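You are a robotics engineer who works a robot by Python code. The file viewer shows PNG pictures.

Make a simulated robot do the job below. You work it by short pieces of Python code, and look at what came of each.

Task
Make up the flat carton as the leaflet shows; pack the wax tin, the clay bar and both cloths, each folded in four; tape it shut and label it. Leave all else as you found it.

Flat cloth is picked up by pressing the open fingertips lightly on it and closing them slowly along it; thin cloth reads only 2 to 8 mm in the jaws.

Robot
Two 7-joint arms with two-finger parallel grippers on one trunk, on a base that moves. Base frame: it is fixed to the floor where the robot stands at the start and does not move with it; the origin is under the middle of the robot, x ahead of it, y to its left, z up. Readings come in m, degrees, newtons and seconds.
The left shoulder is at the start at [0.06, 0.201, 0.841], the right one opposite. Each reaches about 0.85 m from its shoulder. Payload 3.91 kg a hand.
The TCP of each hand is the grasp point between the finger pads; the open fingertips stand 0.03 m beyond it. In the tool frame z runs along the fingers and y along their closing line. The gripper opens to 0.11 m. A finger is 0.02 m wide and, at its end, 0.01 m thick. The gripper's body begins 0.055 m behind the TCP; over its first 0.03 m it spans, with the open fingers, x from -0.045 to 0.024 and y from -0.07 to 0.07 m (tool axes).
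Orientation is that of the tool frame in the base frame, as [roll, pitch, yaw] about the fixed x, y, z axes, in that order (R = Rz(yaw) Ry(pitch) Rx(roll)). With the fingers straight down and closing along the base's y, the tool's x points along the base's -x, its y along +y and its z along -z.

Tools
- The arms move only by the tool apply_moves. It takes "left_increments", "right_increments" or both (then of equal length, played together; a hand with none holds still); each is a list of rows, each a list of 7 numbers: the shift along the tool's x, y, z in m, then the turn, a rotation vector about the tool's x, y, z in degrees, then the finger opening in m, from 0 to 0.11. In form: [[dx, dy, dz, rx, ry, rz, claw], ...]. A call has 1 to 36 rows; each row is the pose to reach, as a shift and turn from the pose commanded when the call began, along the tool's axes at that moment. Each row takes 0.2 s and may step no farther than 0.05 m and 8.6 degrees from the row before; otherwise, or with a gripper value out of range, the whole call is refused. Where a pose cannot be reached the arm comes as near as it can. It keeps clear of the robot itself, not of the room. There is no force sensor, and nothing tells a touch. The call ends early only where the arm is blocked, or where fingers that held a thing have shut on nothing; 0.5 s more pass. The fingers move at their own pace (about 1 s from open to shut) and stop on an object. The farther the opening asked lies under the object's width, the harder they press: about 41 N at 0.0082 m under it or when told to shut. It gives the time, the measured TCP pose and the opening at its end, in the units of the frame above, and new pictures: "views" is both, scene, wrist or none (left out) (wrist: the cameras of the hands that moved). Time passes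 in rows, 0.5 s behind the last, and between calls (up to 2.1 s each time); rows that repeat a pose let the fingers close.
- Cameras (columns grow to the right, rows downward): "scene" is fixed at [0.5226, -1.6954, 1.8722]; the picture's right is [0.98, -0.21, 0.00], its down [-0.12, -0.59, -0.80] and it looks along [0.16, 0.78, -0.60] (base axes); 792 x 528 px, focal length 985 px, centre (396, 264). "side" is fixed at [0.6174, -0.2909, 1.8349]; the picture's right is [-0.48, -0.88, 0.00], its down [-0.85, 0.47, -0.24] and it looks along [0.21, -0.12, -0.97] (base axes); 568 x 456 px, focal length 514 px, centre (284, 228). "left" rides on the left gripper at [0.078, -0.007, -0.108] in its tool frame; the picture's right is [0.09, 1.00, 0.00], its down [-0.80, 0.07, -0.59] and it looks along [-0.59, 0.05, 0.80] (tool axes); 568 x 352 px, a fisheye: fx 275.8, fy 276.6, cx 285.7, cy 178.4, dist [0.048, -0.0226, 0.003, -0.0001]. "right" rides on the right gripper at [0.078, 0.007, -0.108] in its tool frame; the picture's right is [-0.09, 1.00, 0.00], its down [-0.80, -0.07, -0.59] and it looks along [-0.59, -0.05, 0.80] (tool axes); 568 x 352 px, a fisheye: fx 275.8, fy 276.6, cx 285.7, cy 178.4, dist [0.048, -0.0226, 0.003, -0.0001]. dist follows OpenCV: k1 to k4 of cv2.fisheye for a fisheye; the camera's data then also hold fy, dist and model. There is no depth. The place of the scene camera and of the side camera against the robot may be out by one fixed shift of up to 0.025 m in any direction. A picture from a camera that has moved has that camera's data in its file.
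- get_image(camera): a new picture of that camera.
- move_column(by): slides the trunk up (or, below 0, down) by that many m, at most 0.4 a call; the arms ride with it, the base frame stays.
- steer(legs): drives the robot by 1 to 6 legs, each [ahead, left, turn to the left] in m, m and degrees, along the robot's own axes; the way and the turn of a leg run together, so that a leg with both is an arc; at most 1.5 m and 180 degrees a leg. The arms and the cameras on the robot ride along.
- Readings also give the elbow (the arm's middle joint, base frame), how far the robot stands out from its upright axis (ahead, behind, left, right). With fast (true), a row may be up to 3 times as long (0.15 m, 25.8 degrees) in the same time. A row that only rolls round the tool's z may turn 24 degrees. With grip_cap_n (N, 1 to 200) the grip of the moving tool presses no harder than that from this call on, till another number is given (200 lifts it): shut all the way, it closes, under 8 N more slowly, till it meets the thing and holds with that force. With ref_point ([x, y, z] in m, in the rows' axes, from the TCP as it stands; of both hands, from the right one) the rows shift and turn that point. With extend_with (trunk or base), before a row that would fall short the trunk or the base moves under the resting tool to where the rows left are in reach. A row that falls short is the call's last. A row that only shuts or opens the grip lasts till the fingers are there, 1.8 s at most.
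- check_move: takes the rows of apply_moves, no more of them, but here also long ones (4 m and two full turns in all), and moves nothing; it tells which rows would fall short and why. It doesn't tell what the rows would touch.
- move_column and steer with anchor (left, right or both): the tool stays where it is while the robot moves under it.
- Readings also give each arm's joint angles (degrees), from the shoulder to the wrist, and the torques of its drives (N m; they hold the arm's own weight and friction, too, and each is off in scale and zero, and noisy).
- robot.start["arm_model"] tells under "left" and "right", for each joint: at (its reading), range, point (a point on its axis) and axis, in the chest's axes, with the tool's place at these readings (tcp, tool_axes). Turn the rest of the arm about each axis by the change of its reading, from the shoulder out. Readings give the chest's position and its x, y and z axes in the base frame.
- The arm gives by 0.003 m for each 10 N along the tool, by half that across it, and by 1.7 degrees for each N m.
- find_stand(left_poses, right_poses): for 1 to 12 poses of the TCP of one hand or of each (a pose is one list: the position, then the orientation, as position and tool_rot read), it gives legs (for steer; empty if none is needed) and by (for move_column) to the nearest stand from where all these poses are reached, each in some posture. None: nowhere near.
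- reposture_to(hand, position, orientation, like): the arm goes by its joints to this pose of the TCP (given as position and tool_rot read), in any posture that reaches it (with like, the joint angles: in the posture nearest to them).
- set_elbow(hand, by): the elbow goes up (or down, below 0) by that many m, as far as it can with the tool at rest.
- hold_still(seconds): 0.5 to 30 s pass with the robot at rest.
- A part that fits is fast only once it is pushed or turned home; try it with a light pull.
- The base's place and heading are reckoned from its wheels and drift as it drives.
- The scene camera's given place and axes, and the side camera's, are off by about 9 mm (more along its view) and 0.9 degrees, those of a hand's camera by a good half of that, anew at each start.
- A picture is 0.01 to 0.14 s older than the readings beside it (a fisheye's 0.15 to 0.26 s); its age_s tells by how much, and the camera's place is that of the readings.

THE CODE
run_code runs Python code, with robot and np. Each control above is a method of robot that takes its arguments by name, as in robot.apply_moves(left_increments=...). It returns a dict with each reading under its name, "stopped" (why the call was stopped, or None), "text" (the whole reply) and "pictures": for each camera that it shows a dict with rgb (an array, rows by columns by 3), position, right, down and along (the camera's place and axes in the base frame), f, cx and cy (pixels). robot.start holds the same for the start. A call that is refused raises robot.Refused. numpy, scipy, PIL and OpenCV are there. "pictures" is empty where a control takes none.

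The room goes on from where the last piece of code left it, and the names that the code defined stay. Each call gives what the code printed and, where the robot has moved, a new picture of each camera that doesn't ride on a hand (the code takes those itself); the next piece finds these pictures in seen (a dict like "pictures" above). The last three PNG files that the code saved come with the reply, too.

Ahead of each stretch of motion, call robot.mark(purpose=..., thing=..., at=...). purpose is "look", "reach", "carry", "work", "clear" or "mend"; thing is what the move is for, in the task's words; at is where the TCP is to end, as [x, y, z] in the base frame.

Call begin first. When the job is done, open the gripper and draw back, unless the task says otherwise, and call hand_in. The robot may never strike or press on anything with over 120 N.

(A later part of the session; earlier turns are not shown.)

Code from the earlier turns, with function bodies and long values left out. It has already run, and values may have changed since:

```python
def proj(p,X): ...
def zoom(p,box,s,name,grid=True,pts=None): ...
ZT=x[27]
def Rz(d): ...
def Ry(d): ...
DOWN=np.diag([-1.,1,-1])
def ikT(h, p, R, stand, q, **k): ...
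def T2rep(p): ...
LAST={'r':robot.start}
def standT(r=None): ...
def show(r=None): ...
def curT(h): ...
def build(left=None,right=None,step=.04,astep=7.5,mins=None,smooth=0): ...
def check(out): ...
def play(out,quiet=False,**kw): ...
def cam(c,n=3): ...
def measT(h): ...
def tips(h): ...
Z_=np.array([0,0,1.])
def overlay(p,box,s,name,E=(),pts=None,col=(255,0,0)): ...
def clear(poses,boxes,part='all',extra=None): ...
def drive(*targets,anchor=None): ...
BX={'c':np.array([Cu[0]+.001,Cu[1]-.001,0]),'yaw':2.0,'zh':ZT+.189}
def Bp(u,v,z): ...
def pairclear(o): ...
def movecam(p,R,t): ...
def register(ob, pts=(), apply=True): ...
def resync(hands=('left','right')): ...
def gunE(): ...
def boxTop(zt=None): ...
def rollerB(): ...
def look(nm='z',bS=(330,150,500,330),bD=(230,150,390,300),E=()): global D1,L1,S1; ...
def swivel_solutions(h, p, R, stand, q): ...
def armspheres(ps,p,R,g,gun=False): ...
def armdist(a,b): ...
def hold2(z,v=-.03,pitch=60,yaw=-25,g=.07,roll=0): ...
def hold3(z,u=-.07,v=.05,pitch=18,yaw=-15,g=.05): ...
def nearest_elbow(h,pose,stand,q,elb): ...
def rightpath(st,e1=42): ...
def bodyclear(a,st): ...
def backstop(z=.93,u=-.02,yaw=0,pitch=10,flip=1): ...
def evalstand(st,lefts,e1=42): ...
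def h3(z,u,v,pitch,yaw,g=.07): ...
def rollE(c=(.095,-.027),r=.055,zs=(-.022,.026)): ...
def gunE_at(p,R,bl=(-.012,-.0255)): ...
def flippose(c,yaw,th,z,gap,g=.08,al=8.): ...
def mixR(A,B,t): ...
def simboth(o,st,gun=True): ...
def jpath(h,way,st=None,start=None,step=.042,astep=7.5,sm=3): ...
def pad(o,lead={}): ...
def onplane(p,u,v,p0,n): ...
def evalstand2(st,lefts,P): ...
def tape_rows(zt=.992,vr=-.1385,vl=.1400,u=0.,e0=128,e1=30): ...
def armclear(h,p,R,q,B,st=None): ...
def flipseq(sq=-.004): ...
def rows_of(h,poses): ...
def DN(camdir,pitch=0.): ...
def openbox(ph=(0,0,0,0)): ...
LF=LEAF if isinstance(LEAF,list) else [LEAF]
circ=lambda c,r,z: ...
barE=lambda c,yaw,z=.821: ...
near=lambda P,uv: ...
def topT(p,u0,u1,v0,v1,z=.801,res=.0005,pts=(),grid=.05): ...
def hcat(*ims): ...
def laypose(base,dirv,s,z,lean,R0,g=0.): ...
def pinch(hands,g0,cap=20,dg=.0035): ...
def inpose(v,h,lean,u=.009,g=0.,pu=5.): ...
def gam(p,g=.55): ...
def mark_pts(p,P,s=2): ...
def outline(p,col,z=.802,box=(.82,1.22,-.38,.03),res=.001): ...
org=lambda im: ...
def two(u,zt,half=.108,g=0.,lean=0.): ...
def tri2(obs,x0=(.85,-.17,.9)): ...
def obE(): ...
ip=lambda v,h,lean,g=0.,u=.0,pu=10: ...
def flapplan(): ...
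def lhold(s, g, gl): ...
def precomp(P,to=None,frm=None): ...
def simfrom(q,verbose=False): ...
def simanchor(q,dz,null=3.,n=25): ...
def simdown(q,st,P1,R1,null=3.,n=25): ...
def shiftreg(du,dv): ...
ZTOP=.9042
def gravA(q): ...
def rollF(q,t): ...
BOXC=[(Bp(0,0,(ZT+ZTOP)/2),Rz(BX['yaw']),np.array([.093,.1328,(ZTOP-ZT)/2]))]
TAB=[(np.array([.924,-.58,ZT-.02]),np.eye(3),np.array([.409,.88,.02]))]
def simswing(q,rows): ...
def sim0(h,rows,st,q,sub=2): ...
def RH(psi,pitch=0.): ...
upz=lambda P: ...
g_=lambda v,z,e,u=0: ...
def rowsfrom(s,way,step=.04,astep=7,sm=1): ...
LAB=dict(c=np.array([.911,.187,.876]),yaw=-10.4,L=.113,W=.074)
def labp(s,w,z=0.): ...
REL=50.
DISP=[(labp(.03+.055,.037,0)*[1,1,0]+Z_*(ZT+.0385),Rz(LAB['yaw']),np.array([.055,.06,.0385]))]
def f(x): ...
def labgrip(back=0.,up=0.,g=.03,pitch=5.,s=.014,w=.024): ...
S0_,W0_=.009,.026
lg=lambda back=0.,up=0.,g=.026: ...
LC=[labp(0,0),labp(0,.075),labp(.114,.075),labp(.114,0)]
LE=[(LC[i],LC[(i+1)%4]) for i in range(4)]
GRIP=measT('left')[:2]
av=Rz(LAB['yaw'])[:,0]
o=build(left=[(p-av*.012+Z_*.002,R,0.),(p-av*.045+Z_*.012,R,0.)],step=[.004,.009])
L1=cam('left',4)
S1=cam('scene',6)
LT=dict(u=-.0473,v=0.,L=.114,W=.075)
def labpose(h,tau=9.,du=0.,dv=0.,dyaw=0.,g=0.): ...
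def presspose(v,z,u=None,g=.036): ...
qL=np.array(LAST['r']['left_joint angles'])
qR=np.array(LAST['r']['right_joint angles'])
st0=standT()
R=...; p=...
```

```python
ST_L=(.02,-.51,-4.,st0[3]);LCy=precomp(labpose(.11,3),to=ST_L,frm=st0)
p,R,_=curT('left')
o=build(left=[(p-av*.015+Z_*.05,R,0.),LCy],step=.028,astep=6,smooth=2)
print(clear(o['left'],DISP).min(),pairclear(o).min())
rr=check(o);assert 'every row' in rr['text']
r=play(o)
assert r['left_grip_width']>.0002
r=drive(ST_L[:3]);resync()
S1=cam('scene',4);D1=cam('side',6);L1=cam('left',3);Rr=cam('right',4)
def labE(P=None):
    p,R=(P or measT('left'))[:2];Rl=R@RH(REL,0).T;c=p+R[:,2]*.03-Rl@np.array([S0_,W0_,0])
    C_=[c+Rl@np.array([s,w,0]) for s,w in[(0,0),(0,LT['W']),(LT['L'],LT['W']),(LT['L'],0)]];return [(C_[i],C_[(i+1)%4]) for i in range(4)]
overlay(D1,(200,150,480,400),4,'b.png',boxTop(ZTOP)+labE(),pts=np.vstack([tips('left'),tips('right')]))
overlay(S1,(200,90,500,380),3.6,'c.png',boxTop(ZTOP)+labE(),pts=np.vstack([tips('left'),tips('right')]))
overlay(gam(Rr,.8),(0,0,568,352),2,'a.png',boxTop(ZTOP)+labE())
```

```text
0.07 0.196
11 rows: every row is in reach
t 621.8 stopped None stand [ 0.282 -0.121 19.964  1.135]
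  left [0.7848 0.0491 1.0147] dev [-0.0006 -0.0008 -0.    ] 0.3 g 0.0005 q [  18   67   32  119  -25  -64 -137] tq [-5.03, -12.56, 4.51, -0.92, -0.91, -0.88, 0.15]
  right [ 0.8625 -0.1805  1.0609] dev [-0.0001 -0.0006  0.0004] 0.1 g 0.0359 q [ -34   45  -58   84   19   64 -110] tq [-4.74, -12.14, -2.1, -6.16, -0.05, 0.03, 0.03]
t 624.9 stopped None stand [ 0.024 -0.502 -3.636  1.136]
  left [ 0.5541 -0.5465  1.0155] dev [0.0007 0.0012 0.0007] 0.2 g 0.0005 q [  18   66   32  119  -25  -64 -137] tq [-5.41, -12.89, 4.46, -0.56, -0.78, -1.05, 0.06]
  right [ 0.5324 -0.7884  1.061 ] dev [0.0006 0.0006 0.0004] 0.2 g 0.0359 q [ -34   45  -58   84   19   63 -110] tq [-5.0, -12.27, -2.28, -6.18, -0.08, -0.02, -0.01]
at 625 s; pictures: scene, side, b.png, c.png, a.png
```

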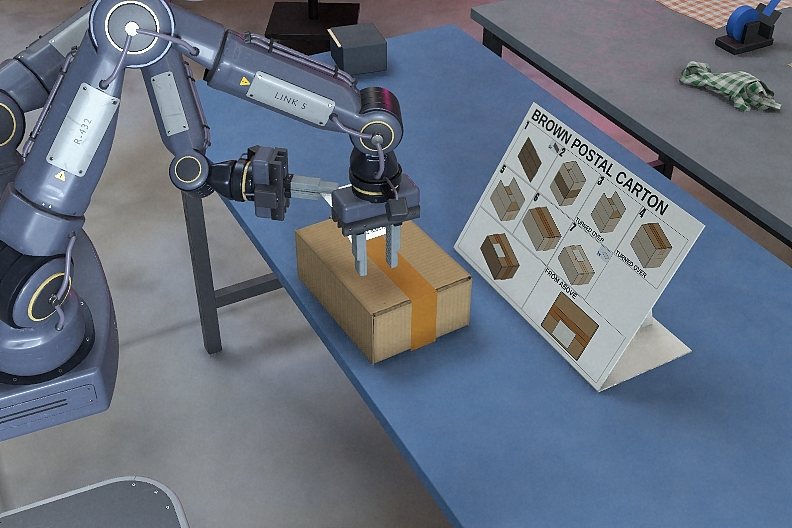

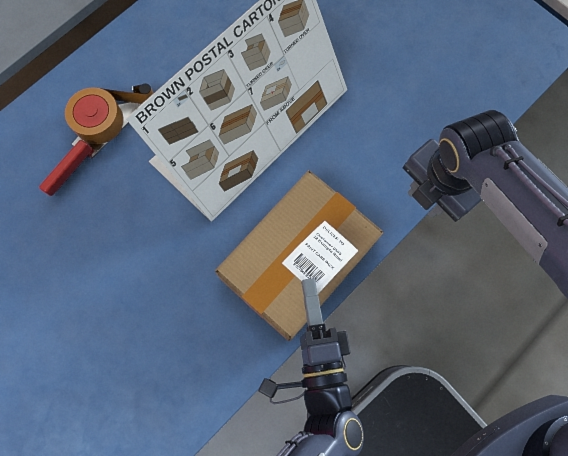

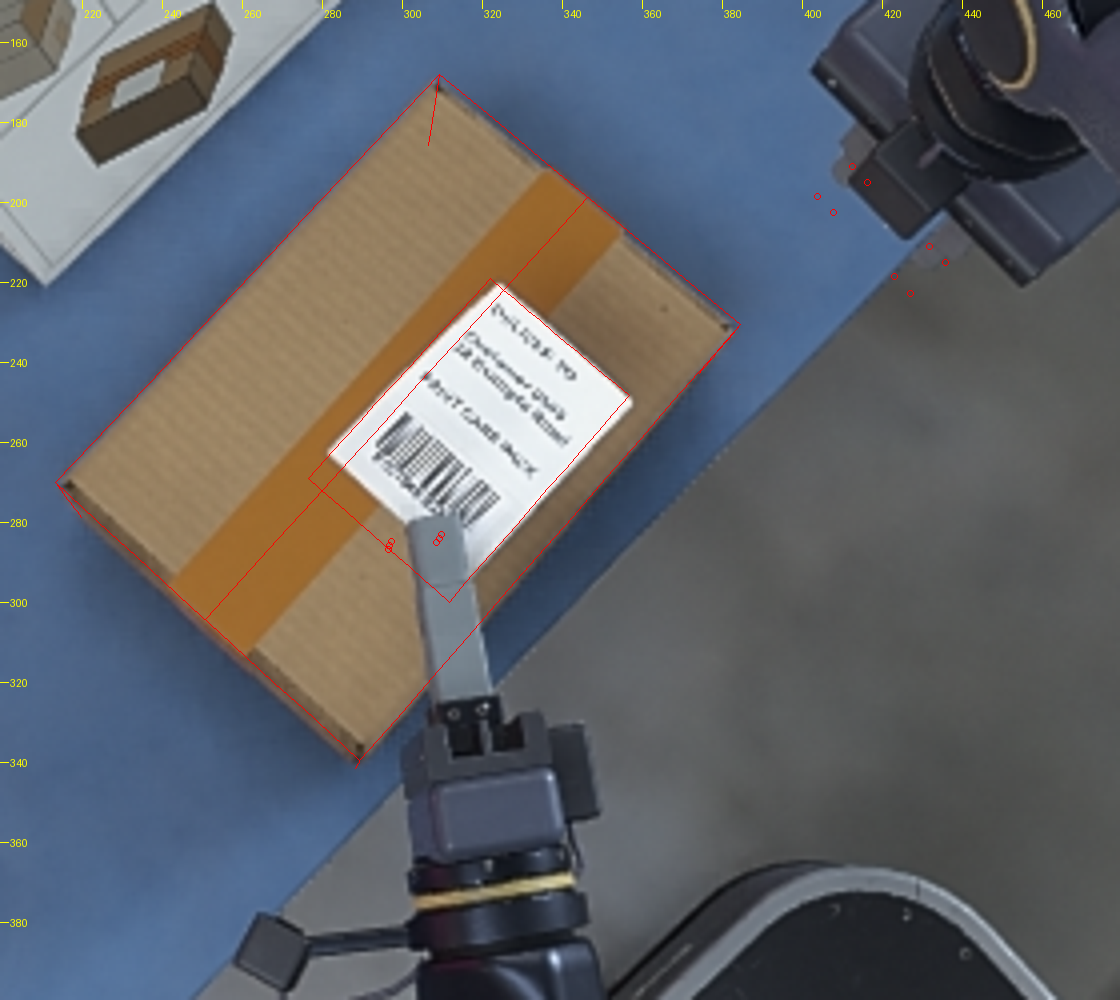

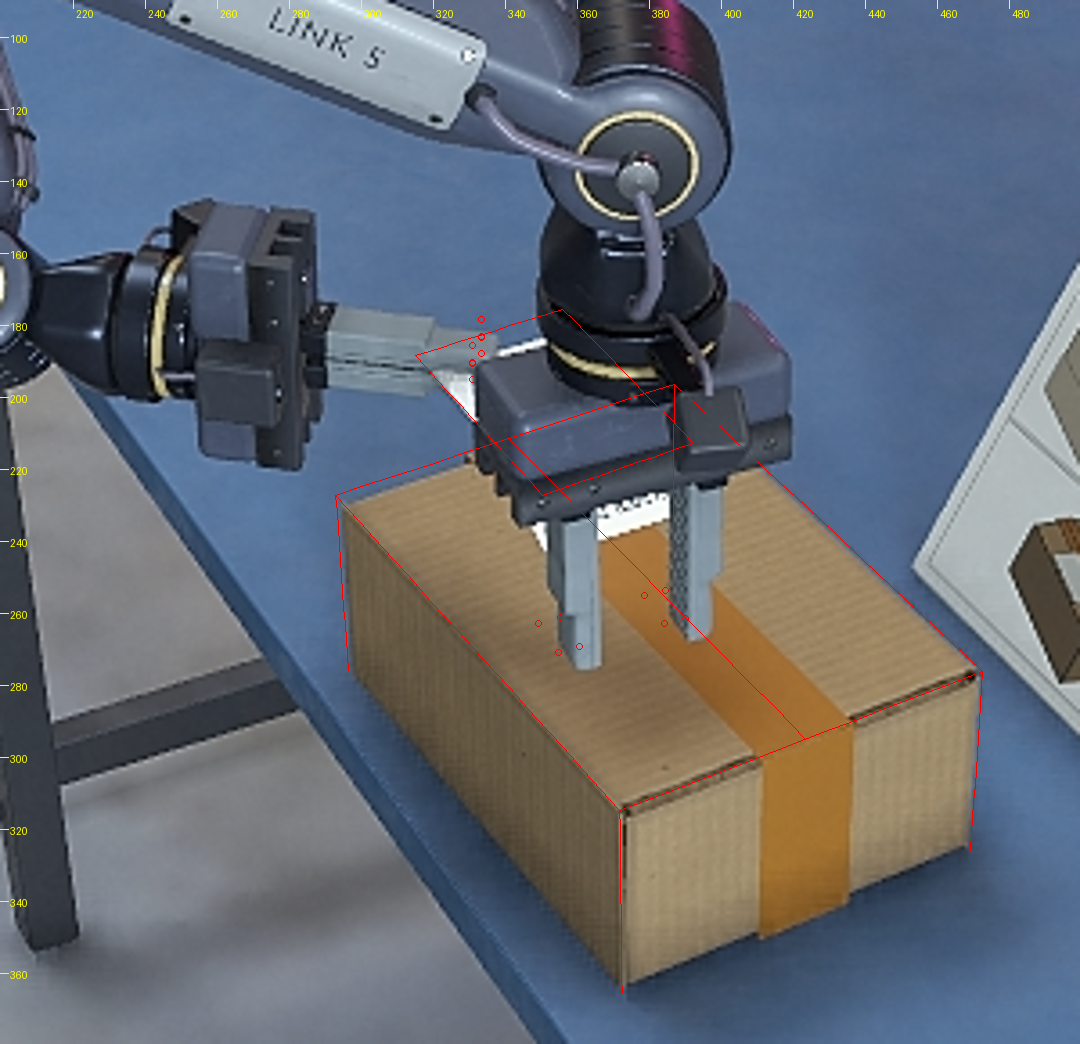

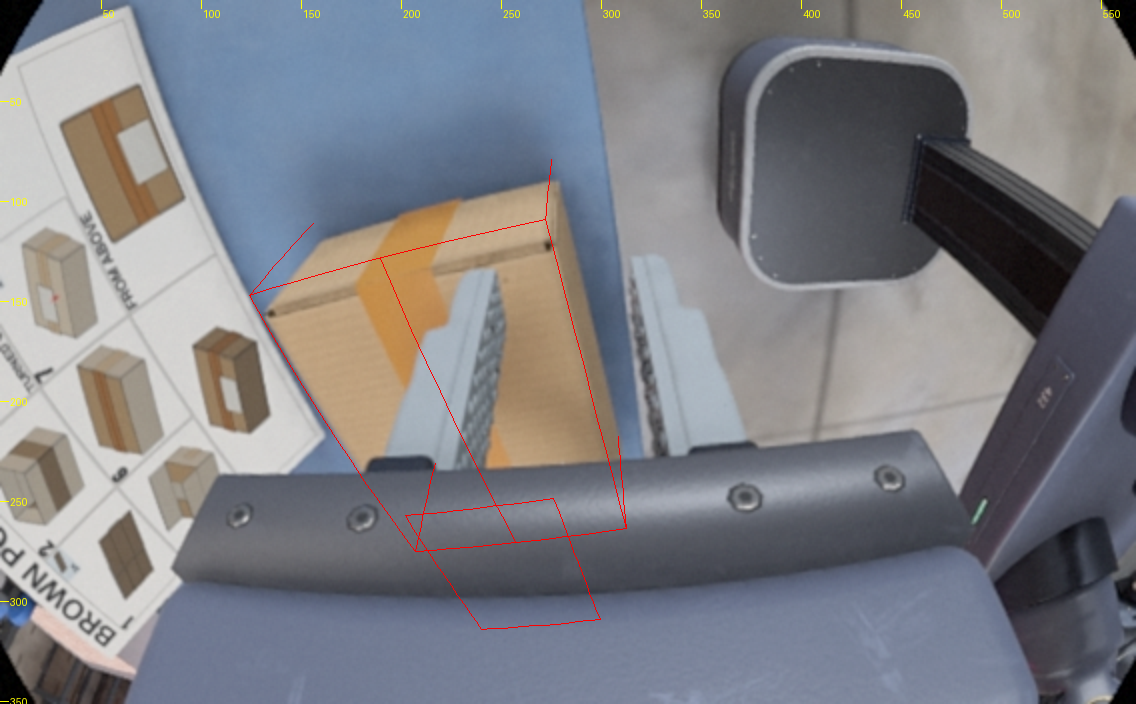

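```python
TL=tips('left');TR=tips('right');print(proj(D1,TL).round(1),proj(S1,TR).round(1))
zoom(D1,(270,210,370,320),9,'b.png');zoom(S1,(310,170,410,285),9,'c.png');zoom(gam(L1,.8),(140,20,380,230),4.5,'a.png')
```

```text
[[309.3 284.2]
 [297.  285.9]
 [308.7 285.2]
 [296.6 286.9]
 [309.3 284.1]
 [297.  285.9]
 [309.8 283.1]
 [297.4 284.8]] [[378.5 255. ]
 [384.1 262.8]
 [384.3 253.5]
 [389.9 261.3]
 [355.1 261.1]
 [360.5 269.1]
 [349.2 262.7]
 [354.5 270.7]]
at 625 s; pictures: b.png, c.png, a.png
```

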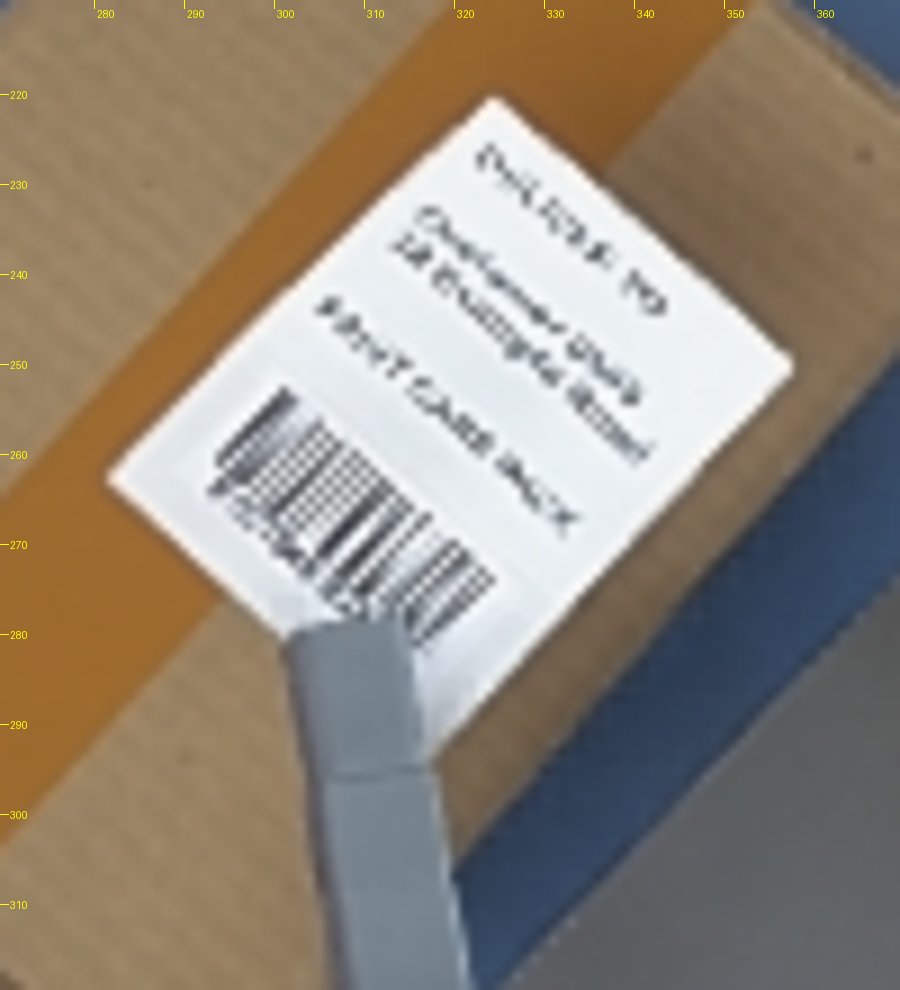

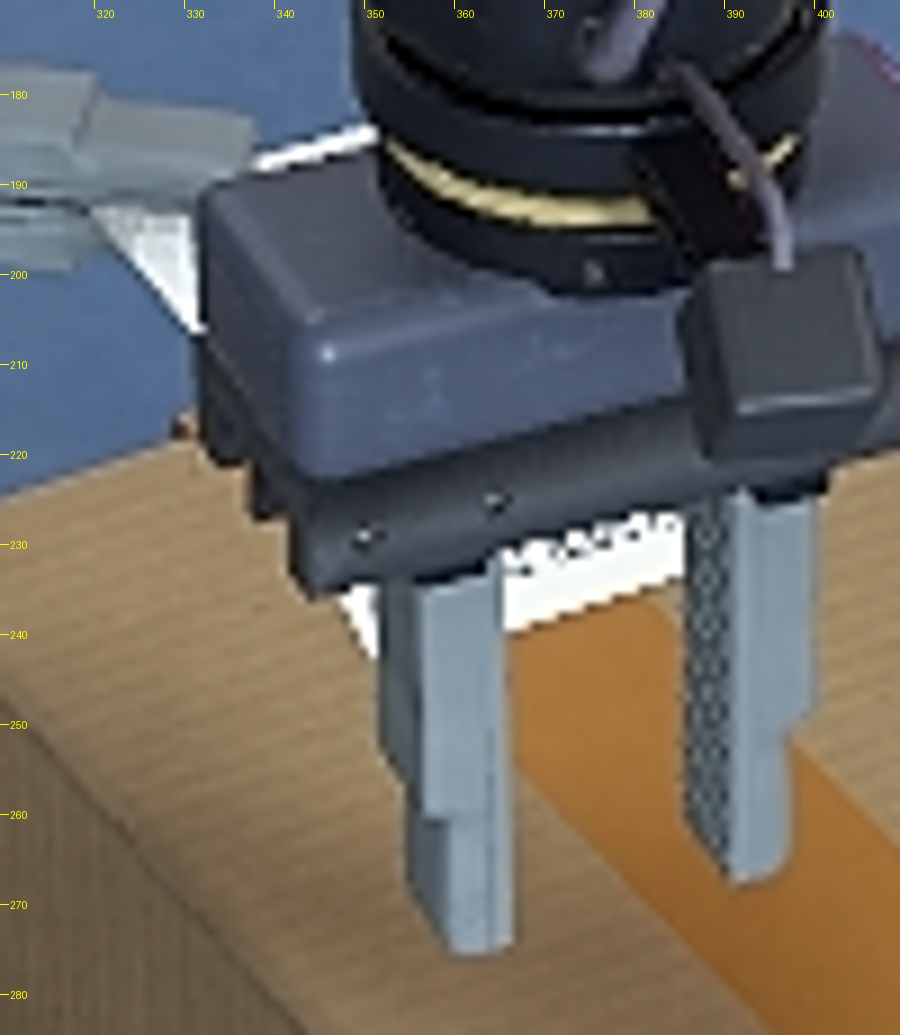

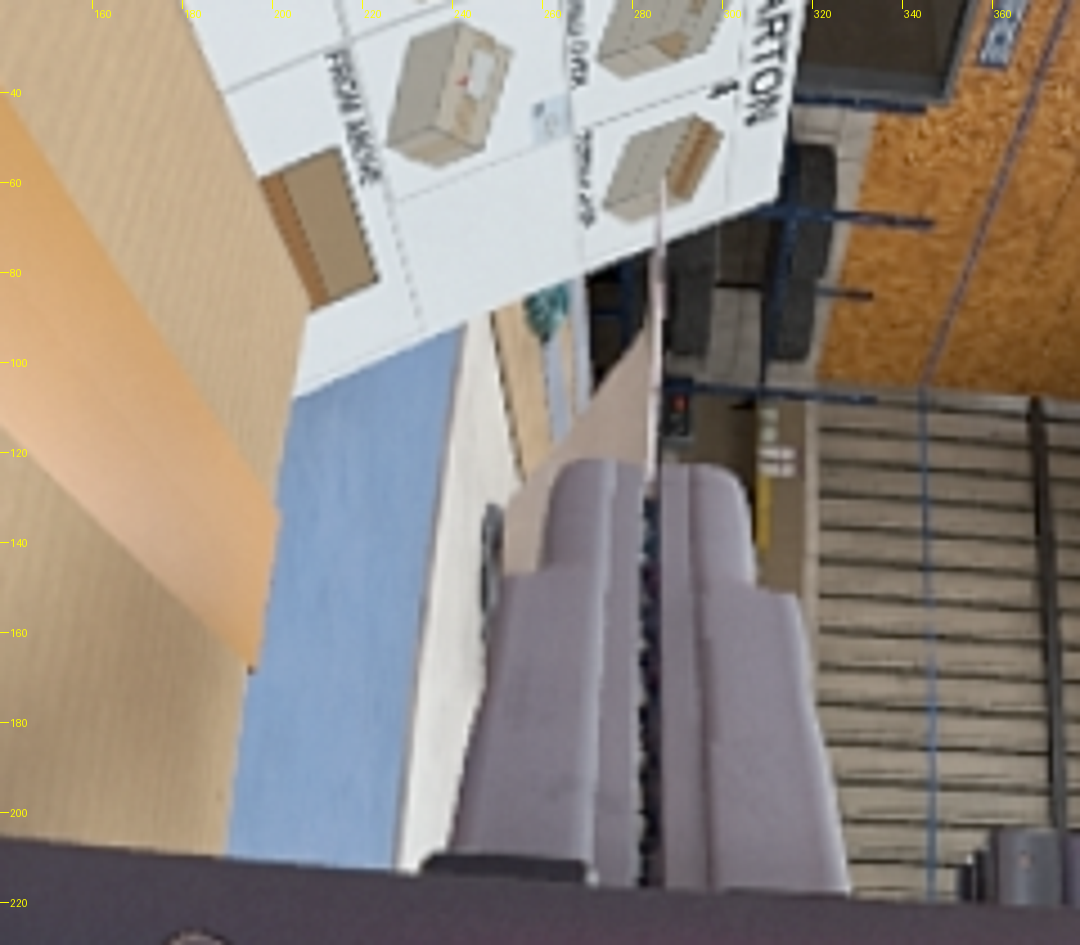

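```python
ob=[(Rr,Bp(.0915,-.1325,.9035),(132.3,156)),(Rr,Bp(-.0915,-.1325,.9035),(275.5,120)),(Rr,Bp(-.092,-.1328,ZT+.002),(278,89.5))]
Rg,tg=register(ob,pts=[(D1,TL[7],(301.3,280.3)),(D1,TL[6],(313.5,277.8)),(S1,TR[7],(359.7,275.7)),(S1,TR[5],(366.5,274.3)),(S1,TR[3],(396.5,266.5))])
L1=movecam(L1,Rg,tg);Rr=movecam(Rr,Rg,tg);resync();show()
p,R=measT('left')[:2];Rl=R@RH(REL,0).T;c0=p+R[:,2]*.03-Rl@np.array([S0_,W0_,0])
def inL(X): return (Rl.T@(X-c0)).round(4)
for nm,ob_ in[('NL',[(D1,(281,262.5)),(L1,(287,58))]),('FL',[(D1,(324.3,220)),(L1,(251,134))]),('FR',[(D1,(358,250.3)),(S1,(352.5,244))])]:
    X,f=tri2(ob_,(.6,-.62,1.));print(nm,inL(X),f)
print('NR',inL(onplane(D1,317.3,294.5,c0,Rl[:,2])),'NLp',inL(onplane(D1,281,262.5,c0,Rl[:,2])))
for uv in[(287,58),(285,75),(282.5,95),(270,109),(260,121),(251,134)]: print(uv,inL(onplane(L1,*uv,c0+Rl[:,1]*.075,Rl[:,1])))
overlay(D1,(260,200,380,320),8,'b.png',labE(),pts=tips('left'))
```

```text
drift [ 0.0012 -0.0125] 0.2664369264592151 [-1.1 -1.3 -0.1  0.6 -0.1 -0.9  1.2 -2.3  1.5 -1.2  0.7 -0.9 -0.5 -1.3 -1.3 -1.6  0.2]
t 624.9 stopped None stand [ 0.025 -0.517 -3.369  1.136]
  left [ 0.5555 -0.5588  1.0155] dev [-0.0008  0.0003  0.0008] 0.0 g 0.0005 q [  18   66   32  119  -25  -64 -137] tq [-5.41, -12.89, 4.46, -0.56, -0.78, -1.05, 0.06]
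  right [ 0.5349 -0.8009  1.061 ] dev [-0.0008  0.0003  0.0008] 0.0 g 0.0359 q [ -34   45  -58   84   19   63 -110] tq [-5.0, -12.27, -2.28, -6.18, -0.08, -0.02, -0.01]
NL [ 0.0009  0.076  -0.0008] [ 0.1  0.   0.  -0. ]
FL [ 0.1125  0.0717 -0.0275] [ 0.8  0.3  0.  -0.5]
FR [ 0.1097 -0.0028 -0.0277] [-0.4 -0.8 -0.8  0.1]
NR [ 0.0001 -0.0016  0.    ] NLp [ 0.0007  0.076  -0.    ]
(287, 58) [-0.0003  0.075  -0.0008]
(285, 75) [ 0.0175  0.075  -0.0009]
(282.5, 95) [ 0.0431  0.075  -0.0012]
(270, 109) [ 0.0664  0.075  -0.01  ]
(260, 121) [ 0.0903  0.075  -0.0187]
(251, 134) [ 0.1217  0.075  -0.0284]
at 625 s; pictures: b.png
```

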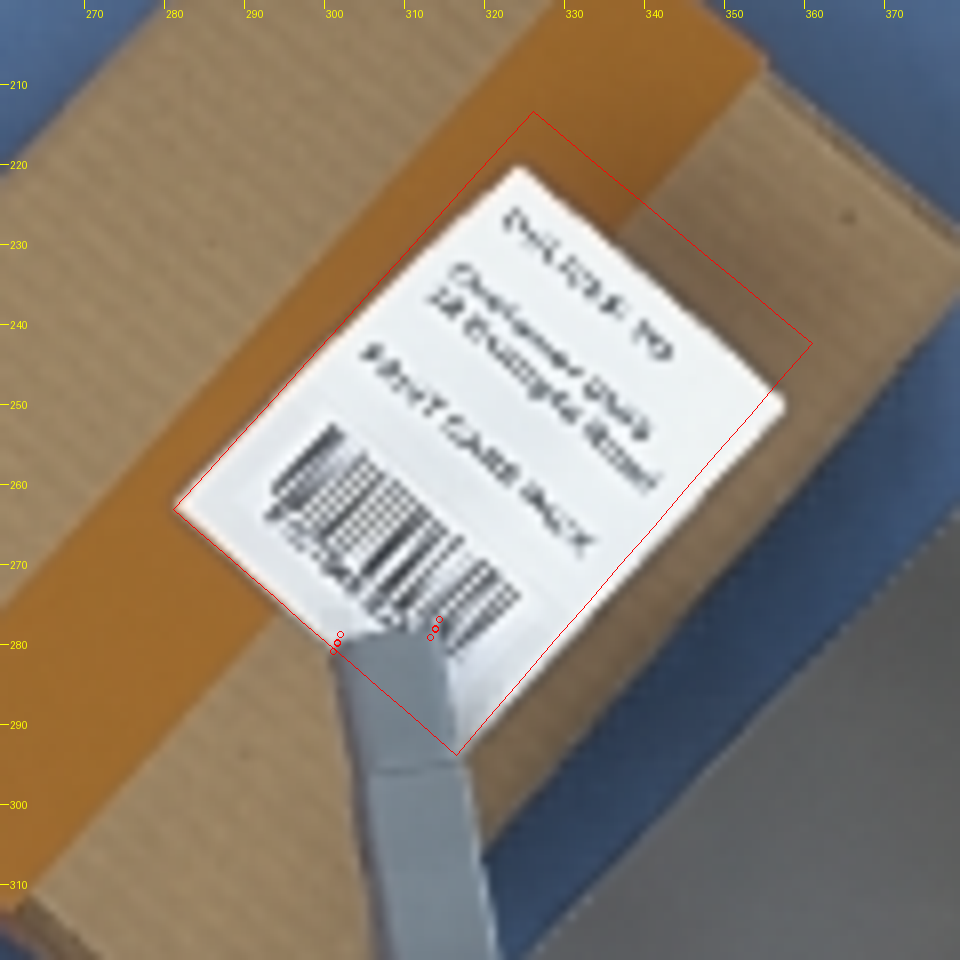

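```python
LT.update(L=.115,W=.075);lp=lambda h,tau,dv,g=0.:labpose(h,tau,du=0.0003,dv=dv,dyaw=1.2,g=g)
Lw=[lp(.05,3,-.005),lp(.033,3,-.005),lp(.0185,9,-.0012)]
Rw=[presspose(-.105,ZTOP+.075),presspose(-.06,ZTOP+.05),presspose(-.04,ZTOP+.022)]
o=build(left=Lw,right=Rw,step=[.025,.014,.007],astep=5,smooth=1)
print(pairclear(o).min(),clear(o['left'],BOXC).min(),clear(o['right'],BOXC+LF).min());rr=check(o);assert 'every row' in rr['text']
robot.mark(purpose='carry',thing='label',at=list(T2rep(Lw[-1][0])))
r=play(o)
S1=cam('scene',4);D1=cam('side',6);L1=cam('left',6);Rr=cam('right',6)
C_=[Bp(LT['u']+a*.0375,b*.0575,ZTOP) for a,b in[(-1,1),(1,1),(1,-1),(-1,-1)]];TE=[(C_[i],C_[(i+1)%4]) for i in range(4)]
overlay(gam(L1,.8),(160,20,380,230),4.5,'a.png',TE)
overlay(gam(Rr,.8),(130,20,440,240),3.6,'b.png',TE+boxTop(ZTOP))
overlay(S1,(270,180,430,320),7,'c.png',TE)
```

```text
0.069 0.002 0.022
14 rows: every row is in reach
t 628.0 stopped None stand [ 0.025 -0.517 -3.369  1.136]
  left [ 0.5492 -0.5577  0.9252] dev [-0.0003  0.0009  0.0009] 0.1 g 0.0005 q [  17   78   24  113  -30  -69 -140] tq [-5.34, -13.2, 4.38, 0.57, -0.73, -0.93, 0.13]
  right [ 0.5893 -0.662   0.957 ] dev [-0.0005  0.001   0.0008] 0.2 g 0.0359 q [ -36   64  -47   75   26   57 -102] tq [-5.99, -16.76, -2.43, -5.74, -0.1, 0.09, 0.02]
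at 628 s; pictures: scene, side, a.png, b.png, c.png
```

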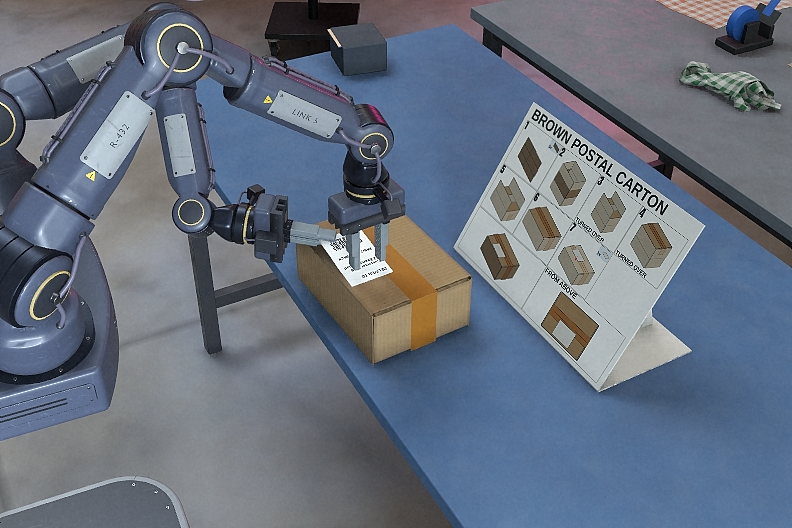

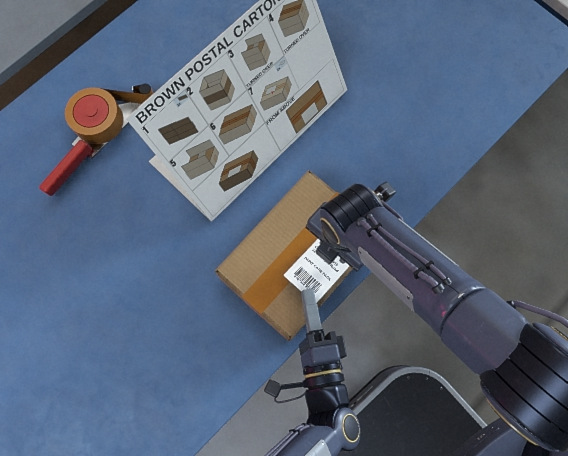

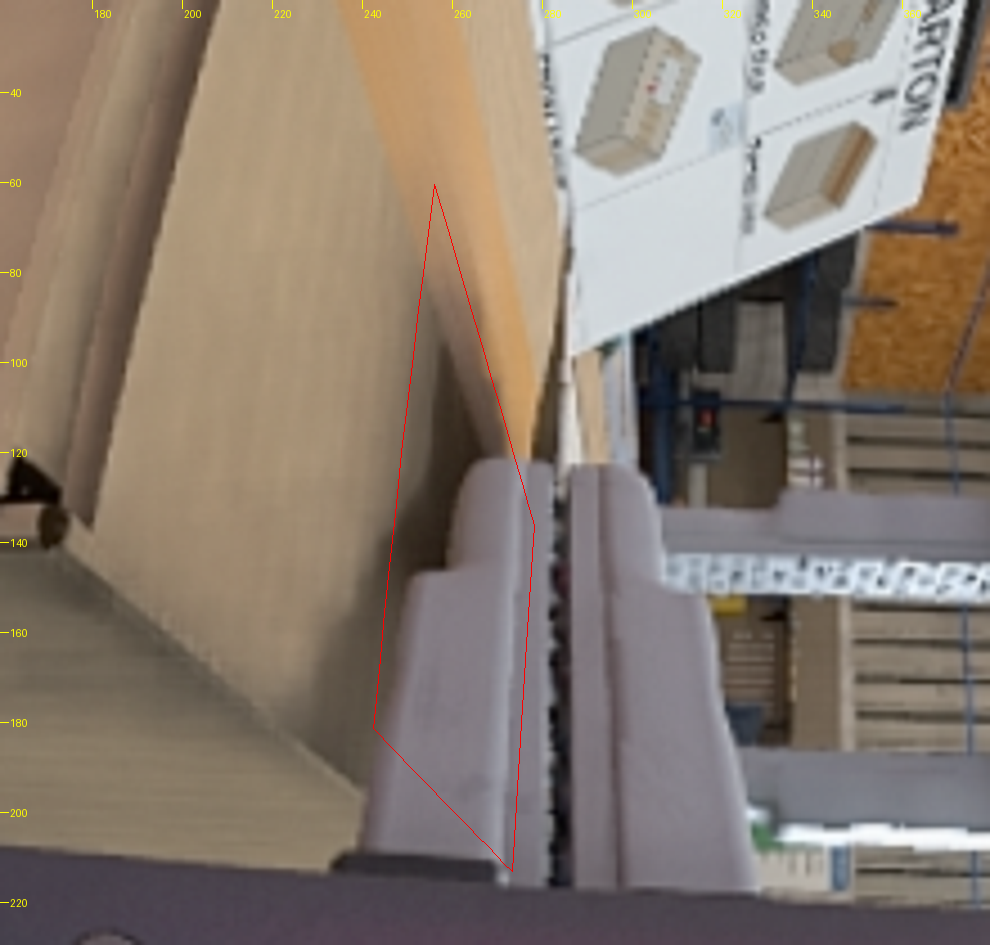

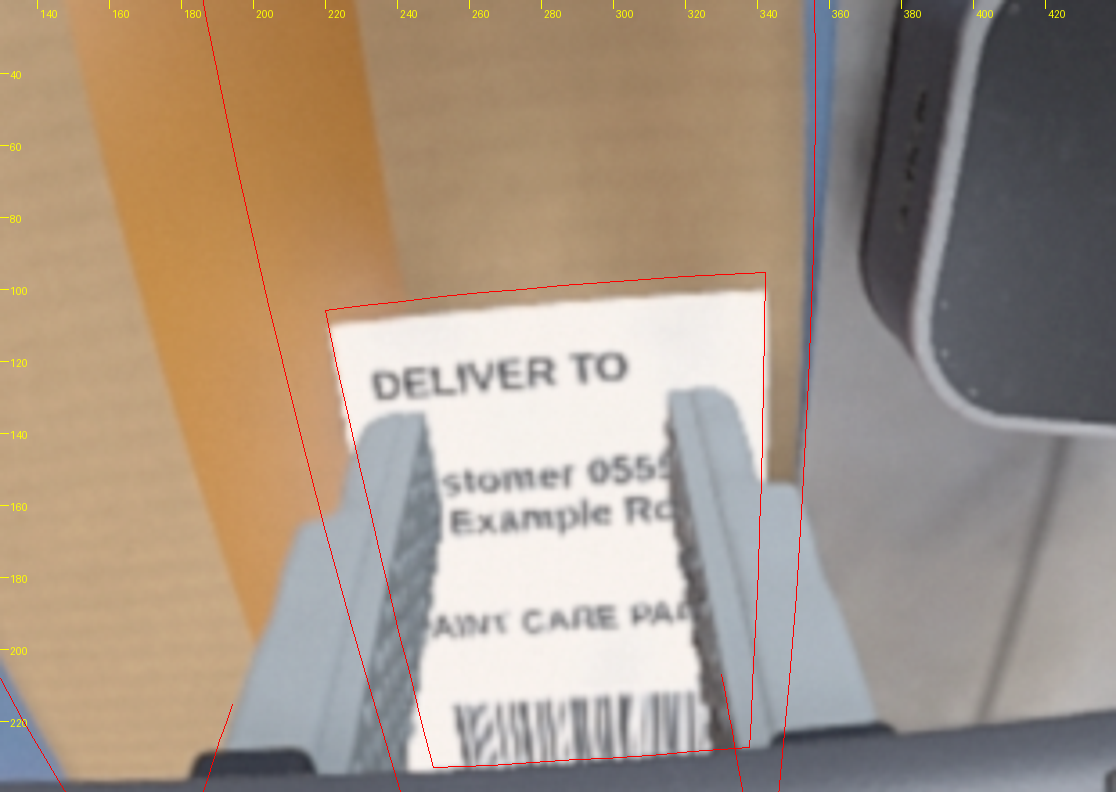

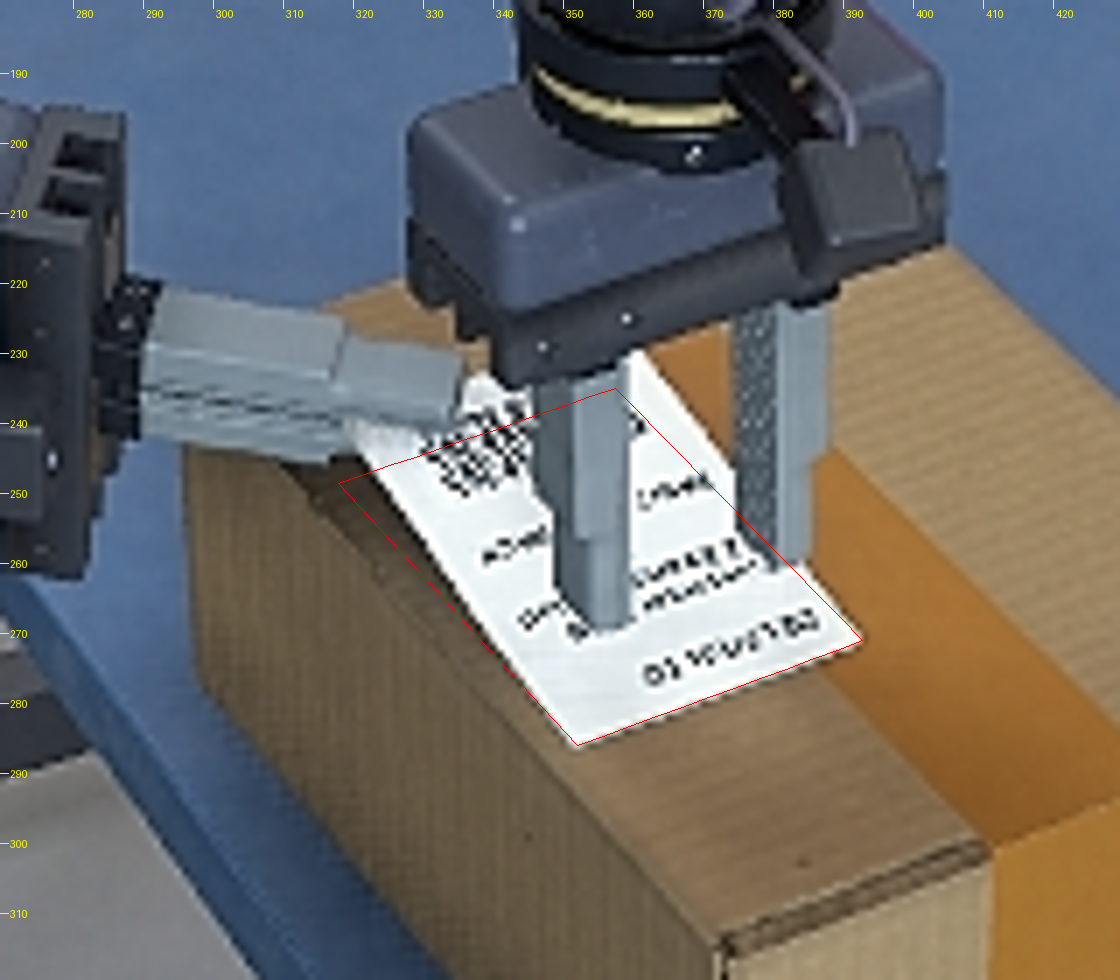

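```python
robot.mark(purpose='work',thing='label (press it on)',at=list(T2rep(presspose(-.04,ZTOP)[0])))
t0=np.array(LAST['r']['right_joint torques'])
o=build(right=[presspose(-.04,ZTOP+.005),presspose(-.04,ZTOP-.004)],step=[.009,.003])
r=play(o);print('tips z',tips('right')[:,2].min(),np.array(r['right_joint torques'])-t0)
S1=cam('scene',4);L1=cam('left',6);Rr=cam('right',6)
overlay(gam(L1,.8),(160,20,380,230),4.5,'a.png',[])
overlay(gam(Rr,.8),(130,20,440,240),3.6,'b.png',TE)
overlay(S1,(270,180,430,320),7,'c.png',TE)
```

```text
t 629.2 stopped None stand [ 0.025 -0.517 -3.369  1.136]
  left [ 0.5491 -0.5578  0.9254] dev [-0.0004  0.0008  0.0011] 0.1 g 0.0005 q [  17   78   24  113  -30  -69 -140] tq [-5.6, -12.38, 3.87, 0.23, -0.85, -0.95, 0.15]
  right [ 0.5893 -0.6622  0.935 ] dev [-0.0005  0.0008  0.0048] 0.2 g 0.0359 q [ -34   66  -45   75   26   54 -103] tq [-3.81, -12.31, -0.98, -3.38, 0.04, -0.28, -0.01]
tips z 0.9049999999999981 [ 2.18  4.45  1.45  2.36  0.14 -0.37 -0.03]
at 629 s; pictures: scene, side, a.png, b.png, c.png
```

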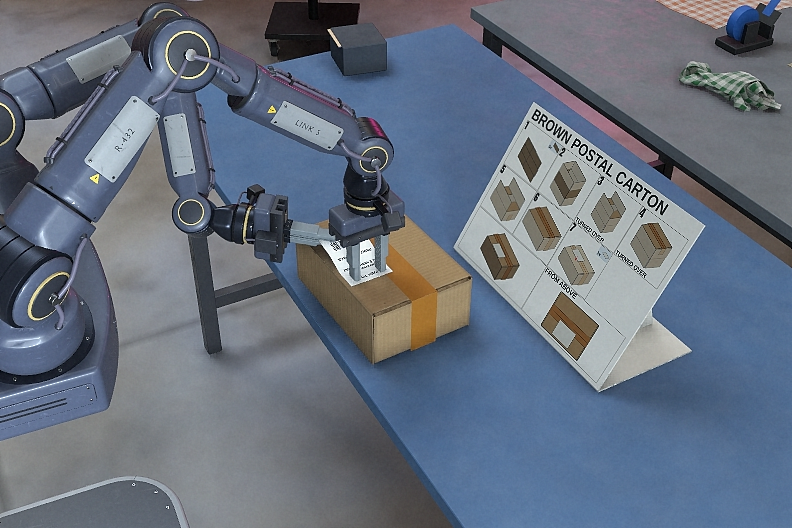

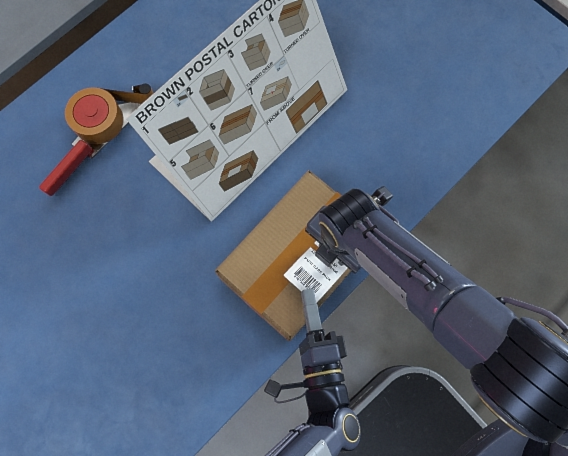

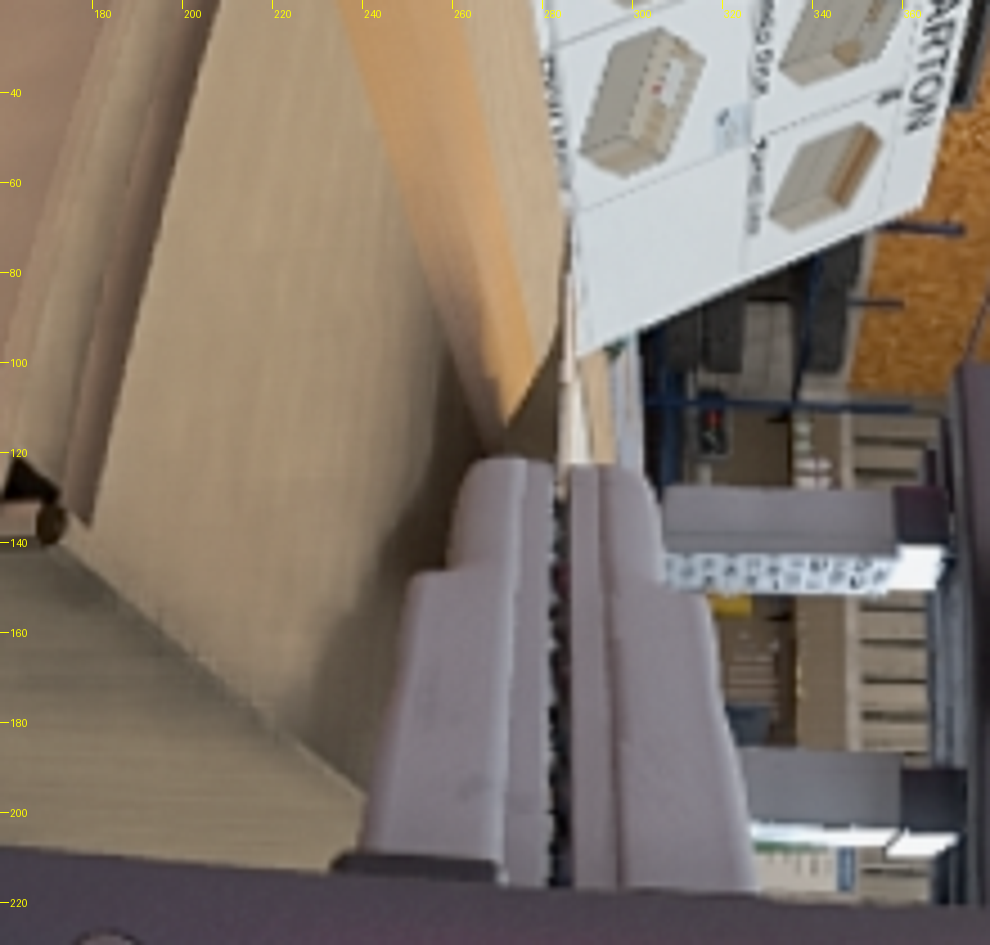

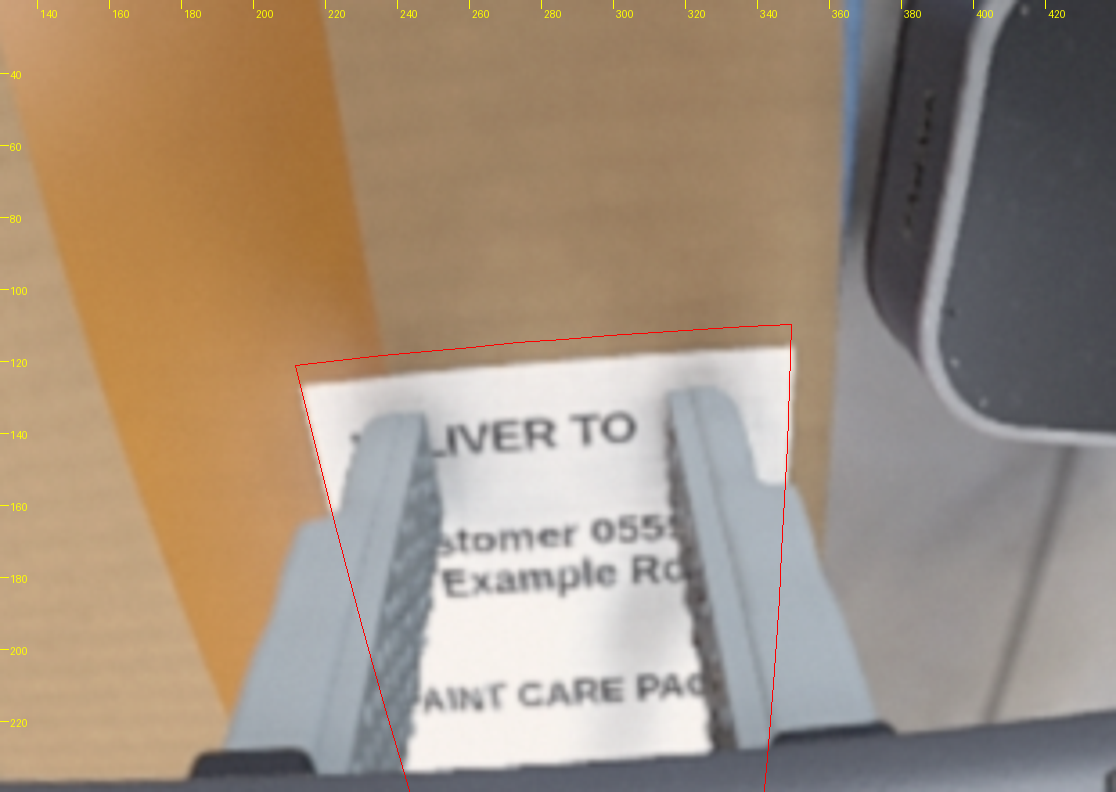

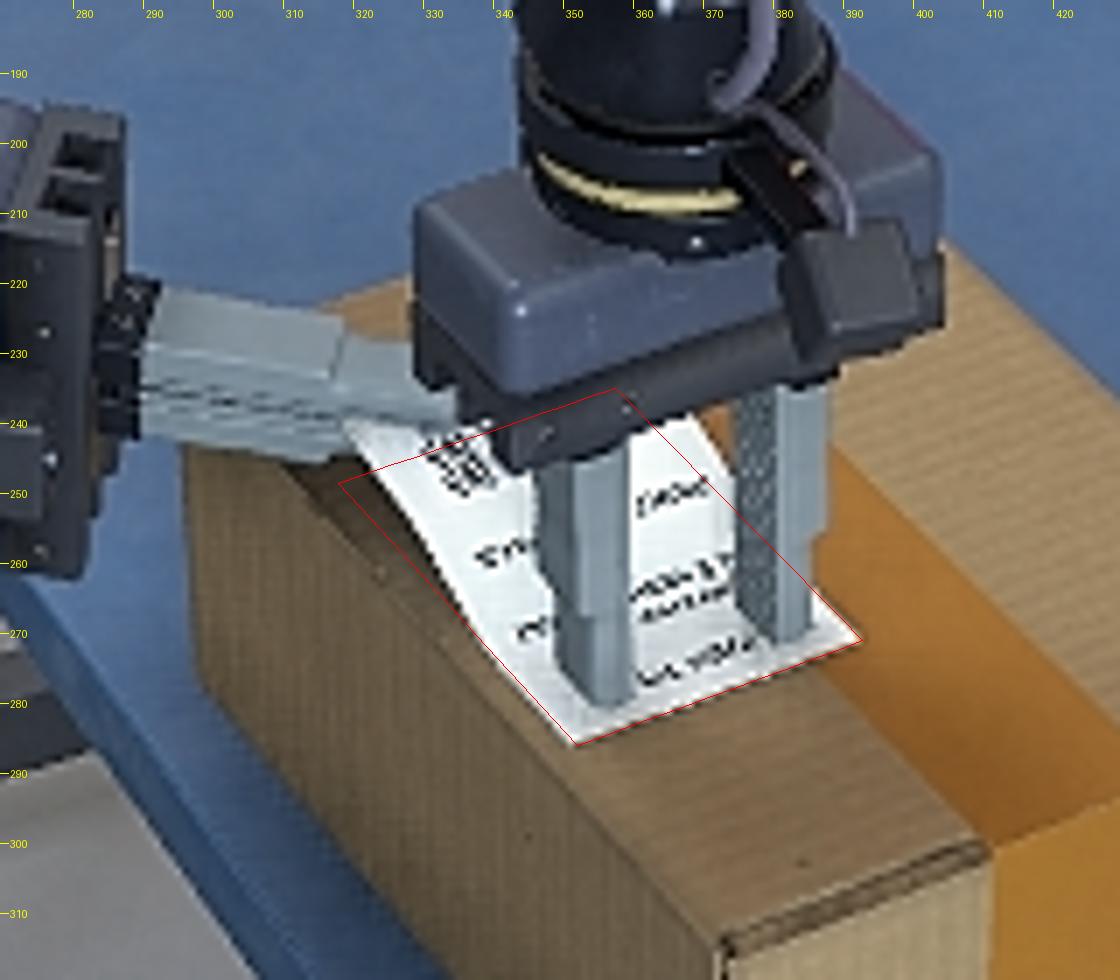

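```python
p,R,_=curT('left');zf=R[:,2].copy();zf[2]=0;zf/=np.linalg.norm(zf)
robot.mark(purpose='clear',thing='label',at=list(T2rep(p-zf*.08+Z_*.03)))
r=play({'left':[(p+Z_*.002,R,.014),(p+Z_*.006,R,.014),(p+Z_*.006,R,.014)]},quiet=True)
o=build(left=[(p-zf*.04+Z_*.006,R,.014),(p-zf*.085+Z_*.02+np.array([0,.02,0]),R,.014)],step=[.009,.022],smooth=1)
r=play(o)
S1=cam('scene',4);L1=cam('left',6);Rr=cam('right',4);D1=cam('side',4)
overlay(gam(L1,.8),(160,0,380,230),4.5,'a.png',TE)
overlay(D1,(240,210,370,340),7,'b.png',TE)
overlay(S1,(270,180,430,320),7,'c.png',TE)
```

```text
t 632.8 stopped None stand [ 0.025 -0.517 -3.369  1.135]
  left [ 0.4791 -0.4894  0.9446] dev [-0.0009  0.0003  0.0003] 0.1 g 0.0143 q [  26   72   18  130  -39  -78 -142] tq [-5.11, -10.97, 3.27, 1.39, -0.79, -1.08, 0.03]
  right [ 0.5893 -0.6622  0.935 ] dev [-0.0005  0.0008  0.0048] 0.2 g 0.0359 q [ -34   66  -45   75   26   54 -103] tq [-4.36, -12.88, -1.27, -3.59, 0.08, -0.14, 0.01]
at 633 s; pictures: scene, side, a.png, b.png, c.png
```

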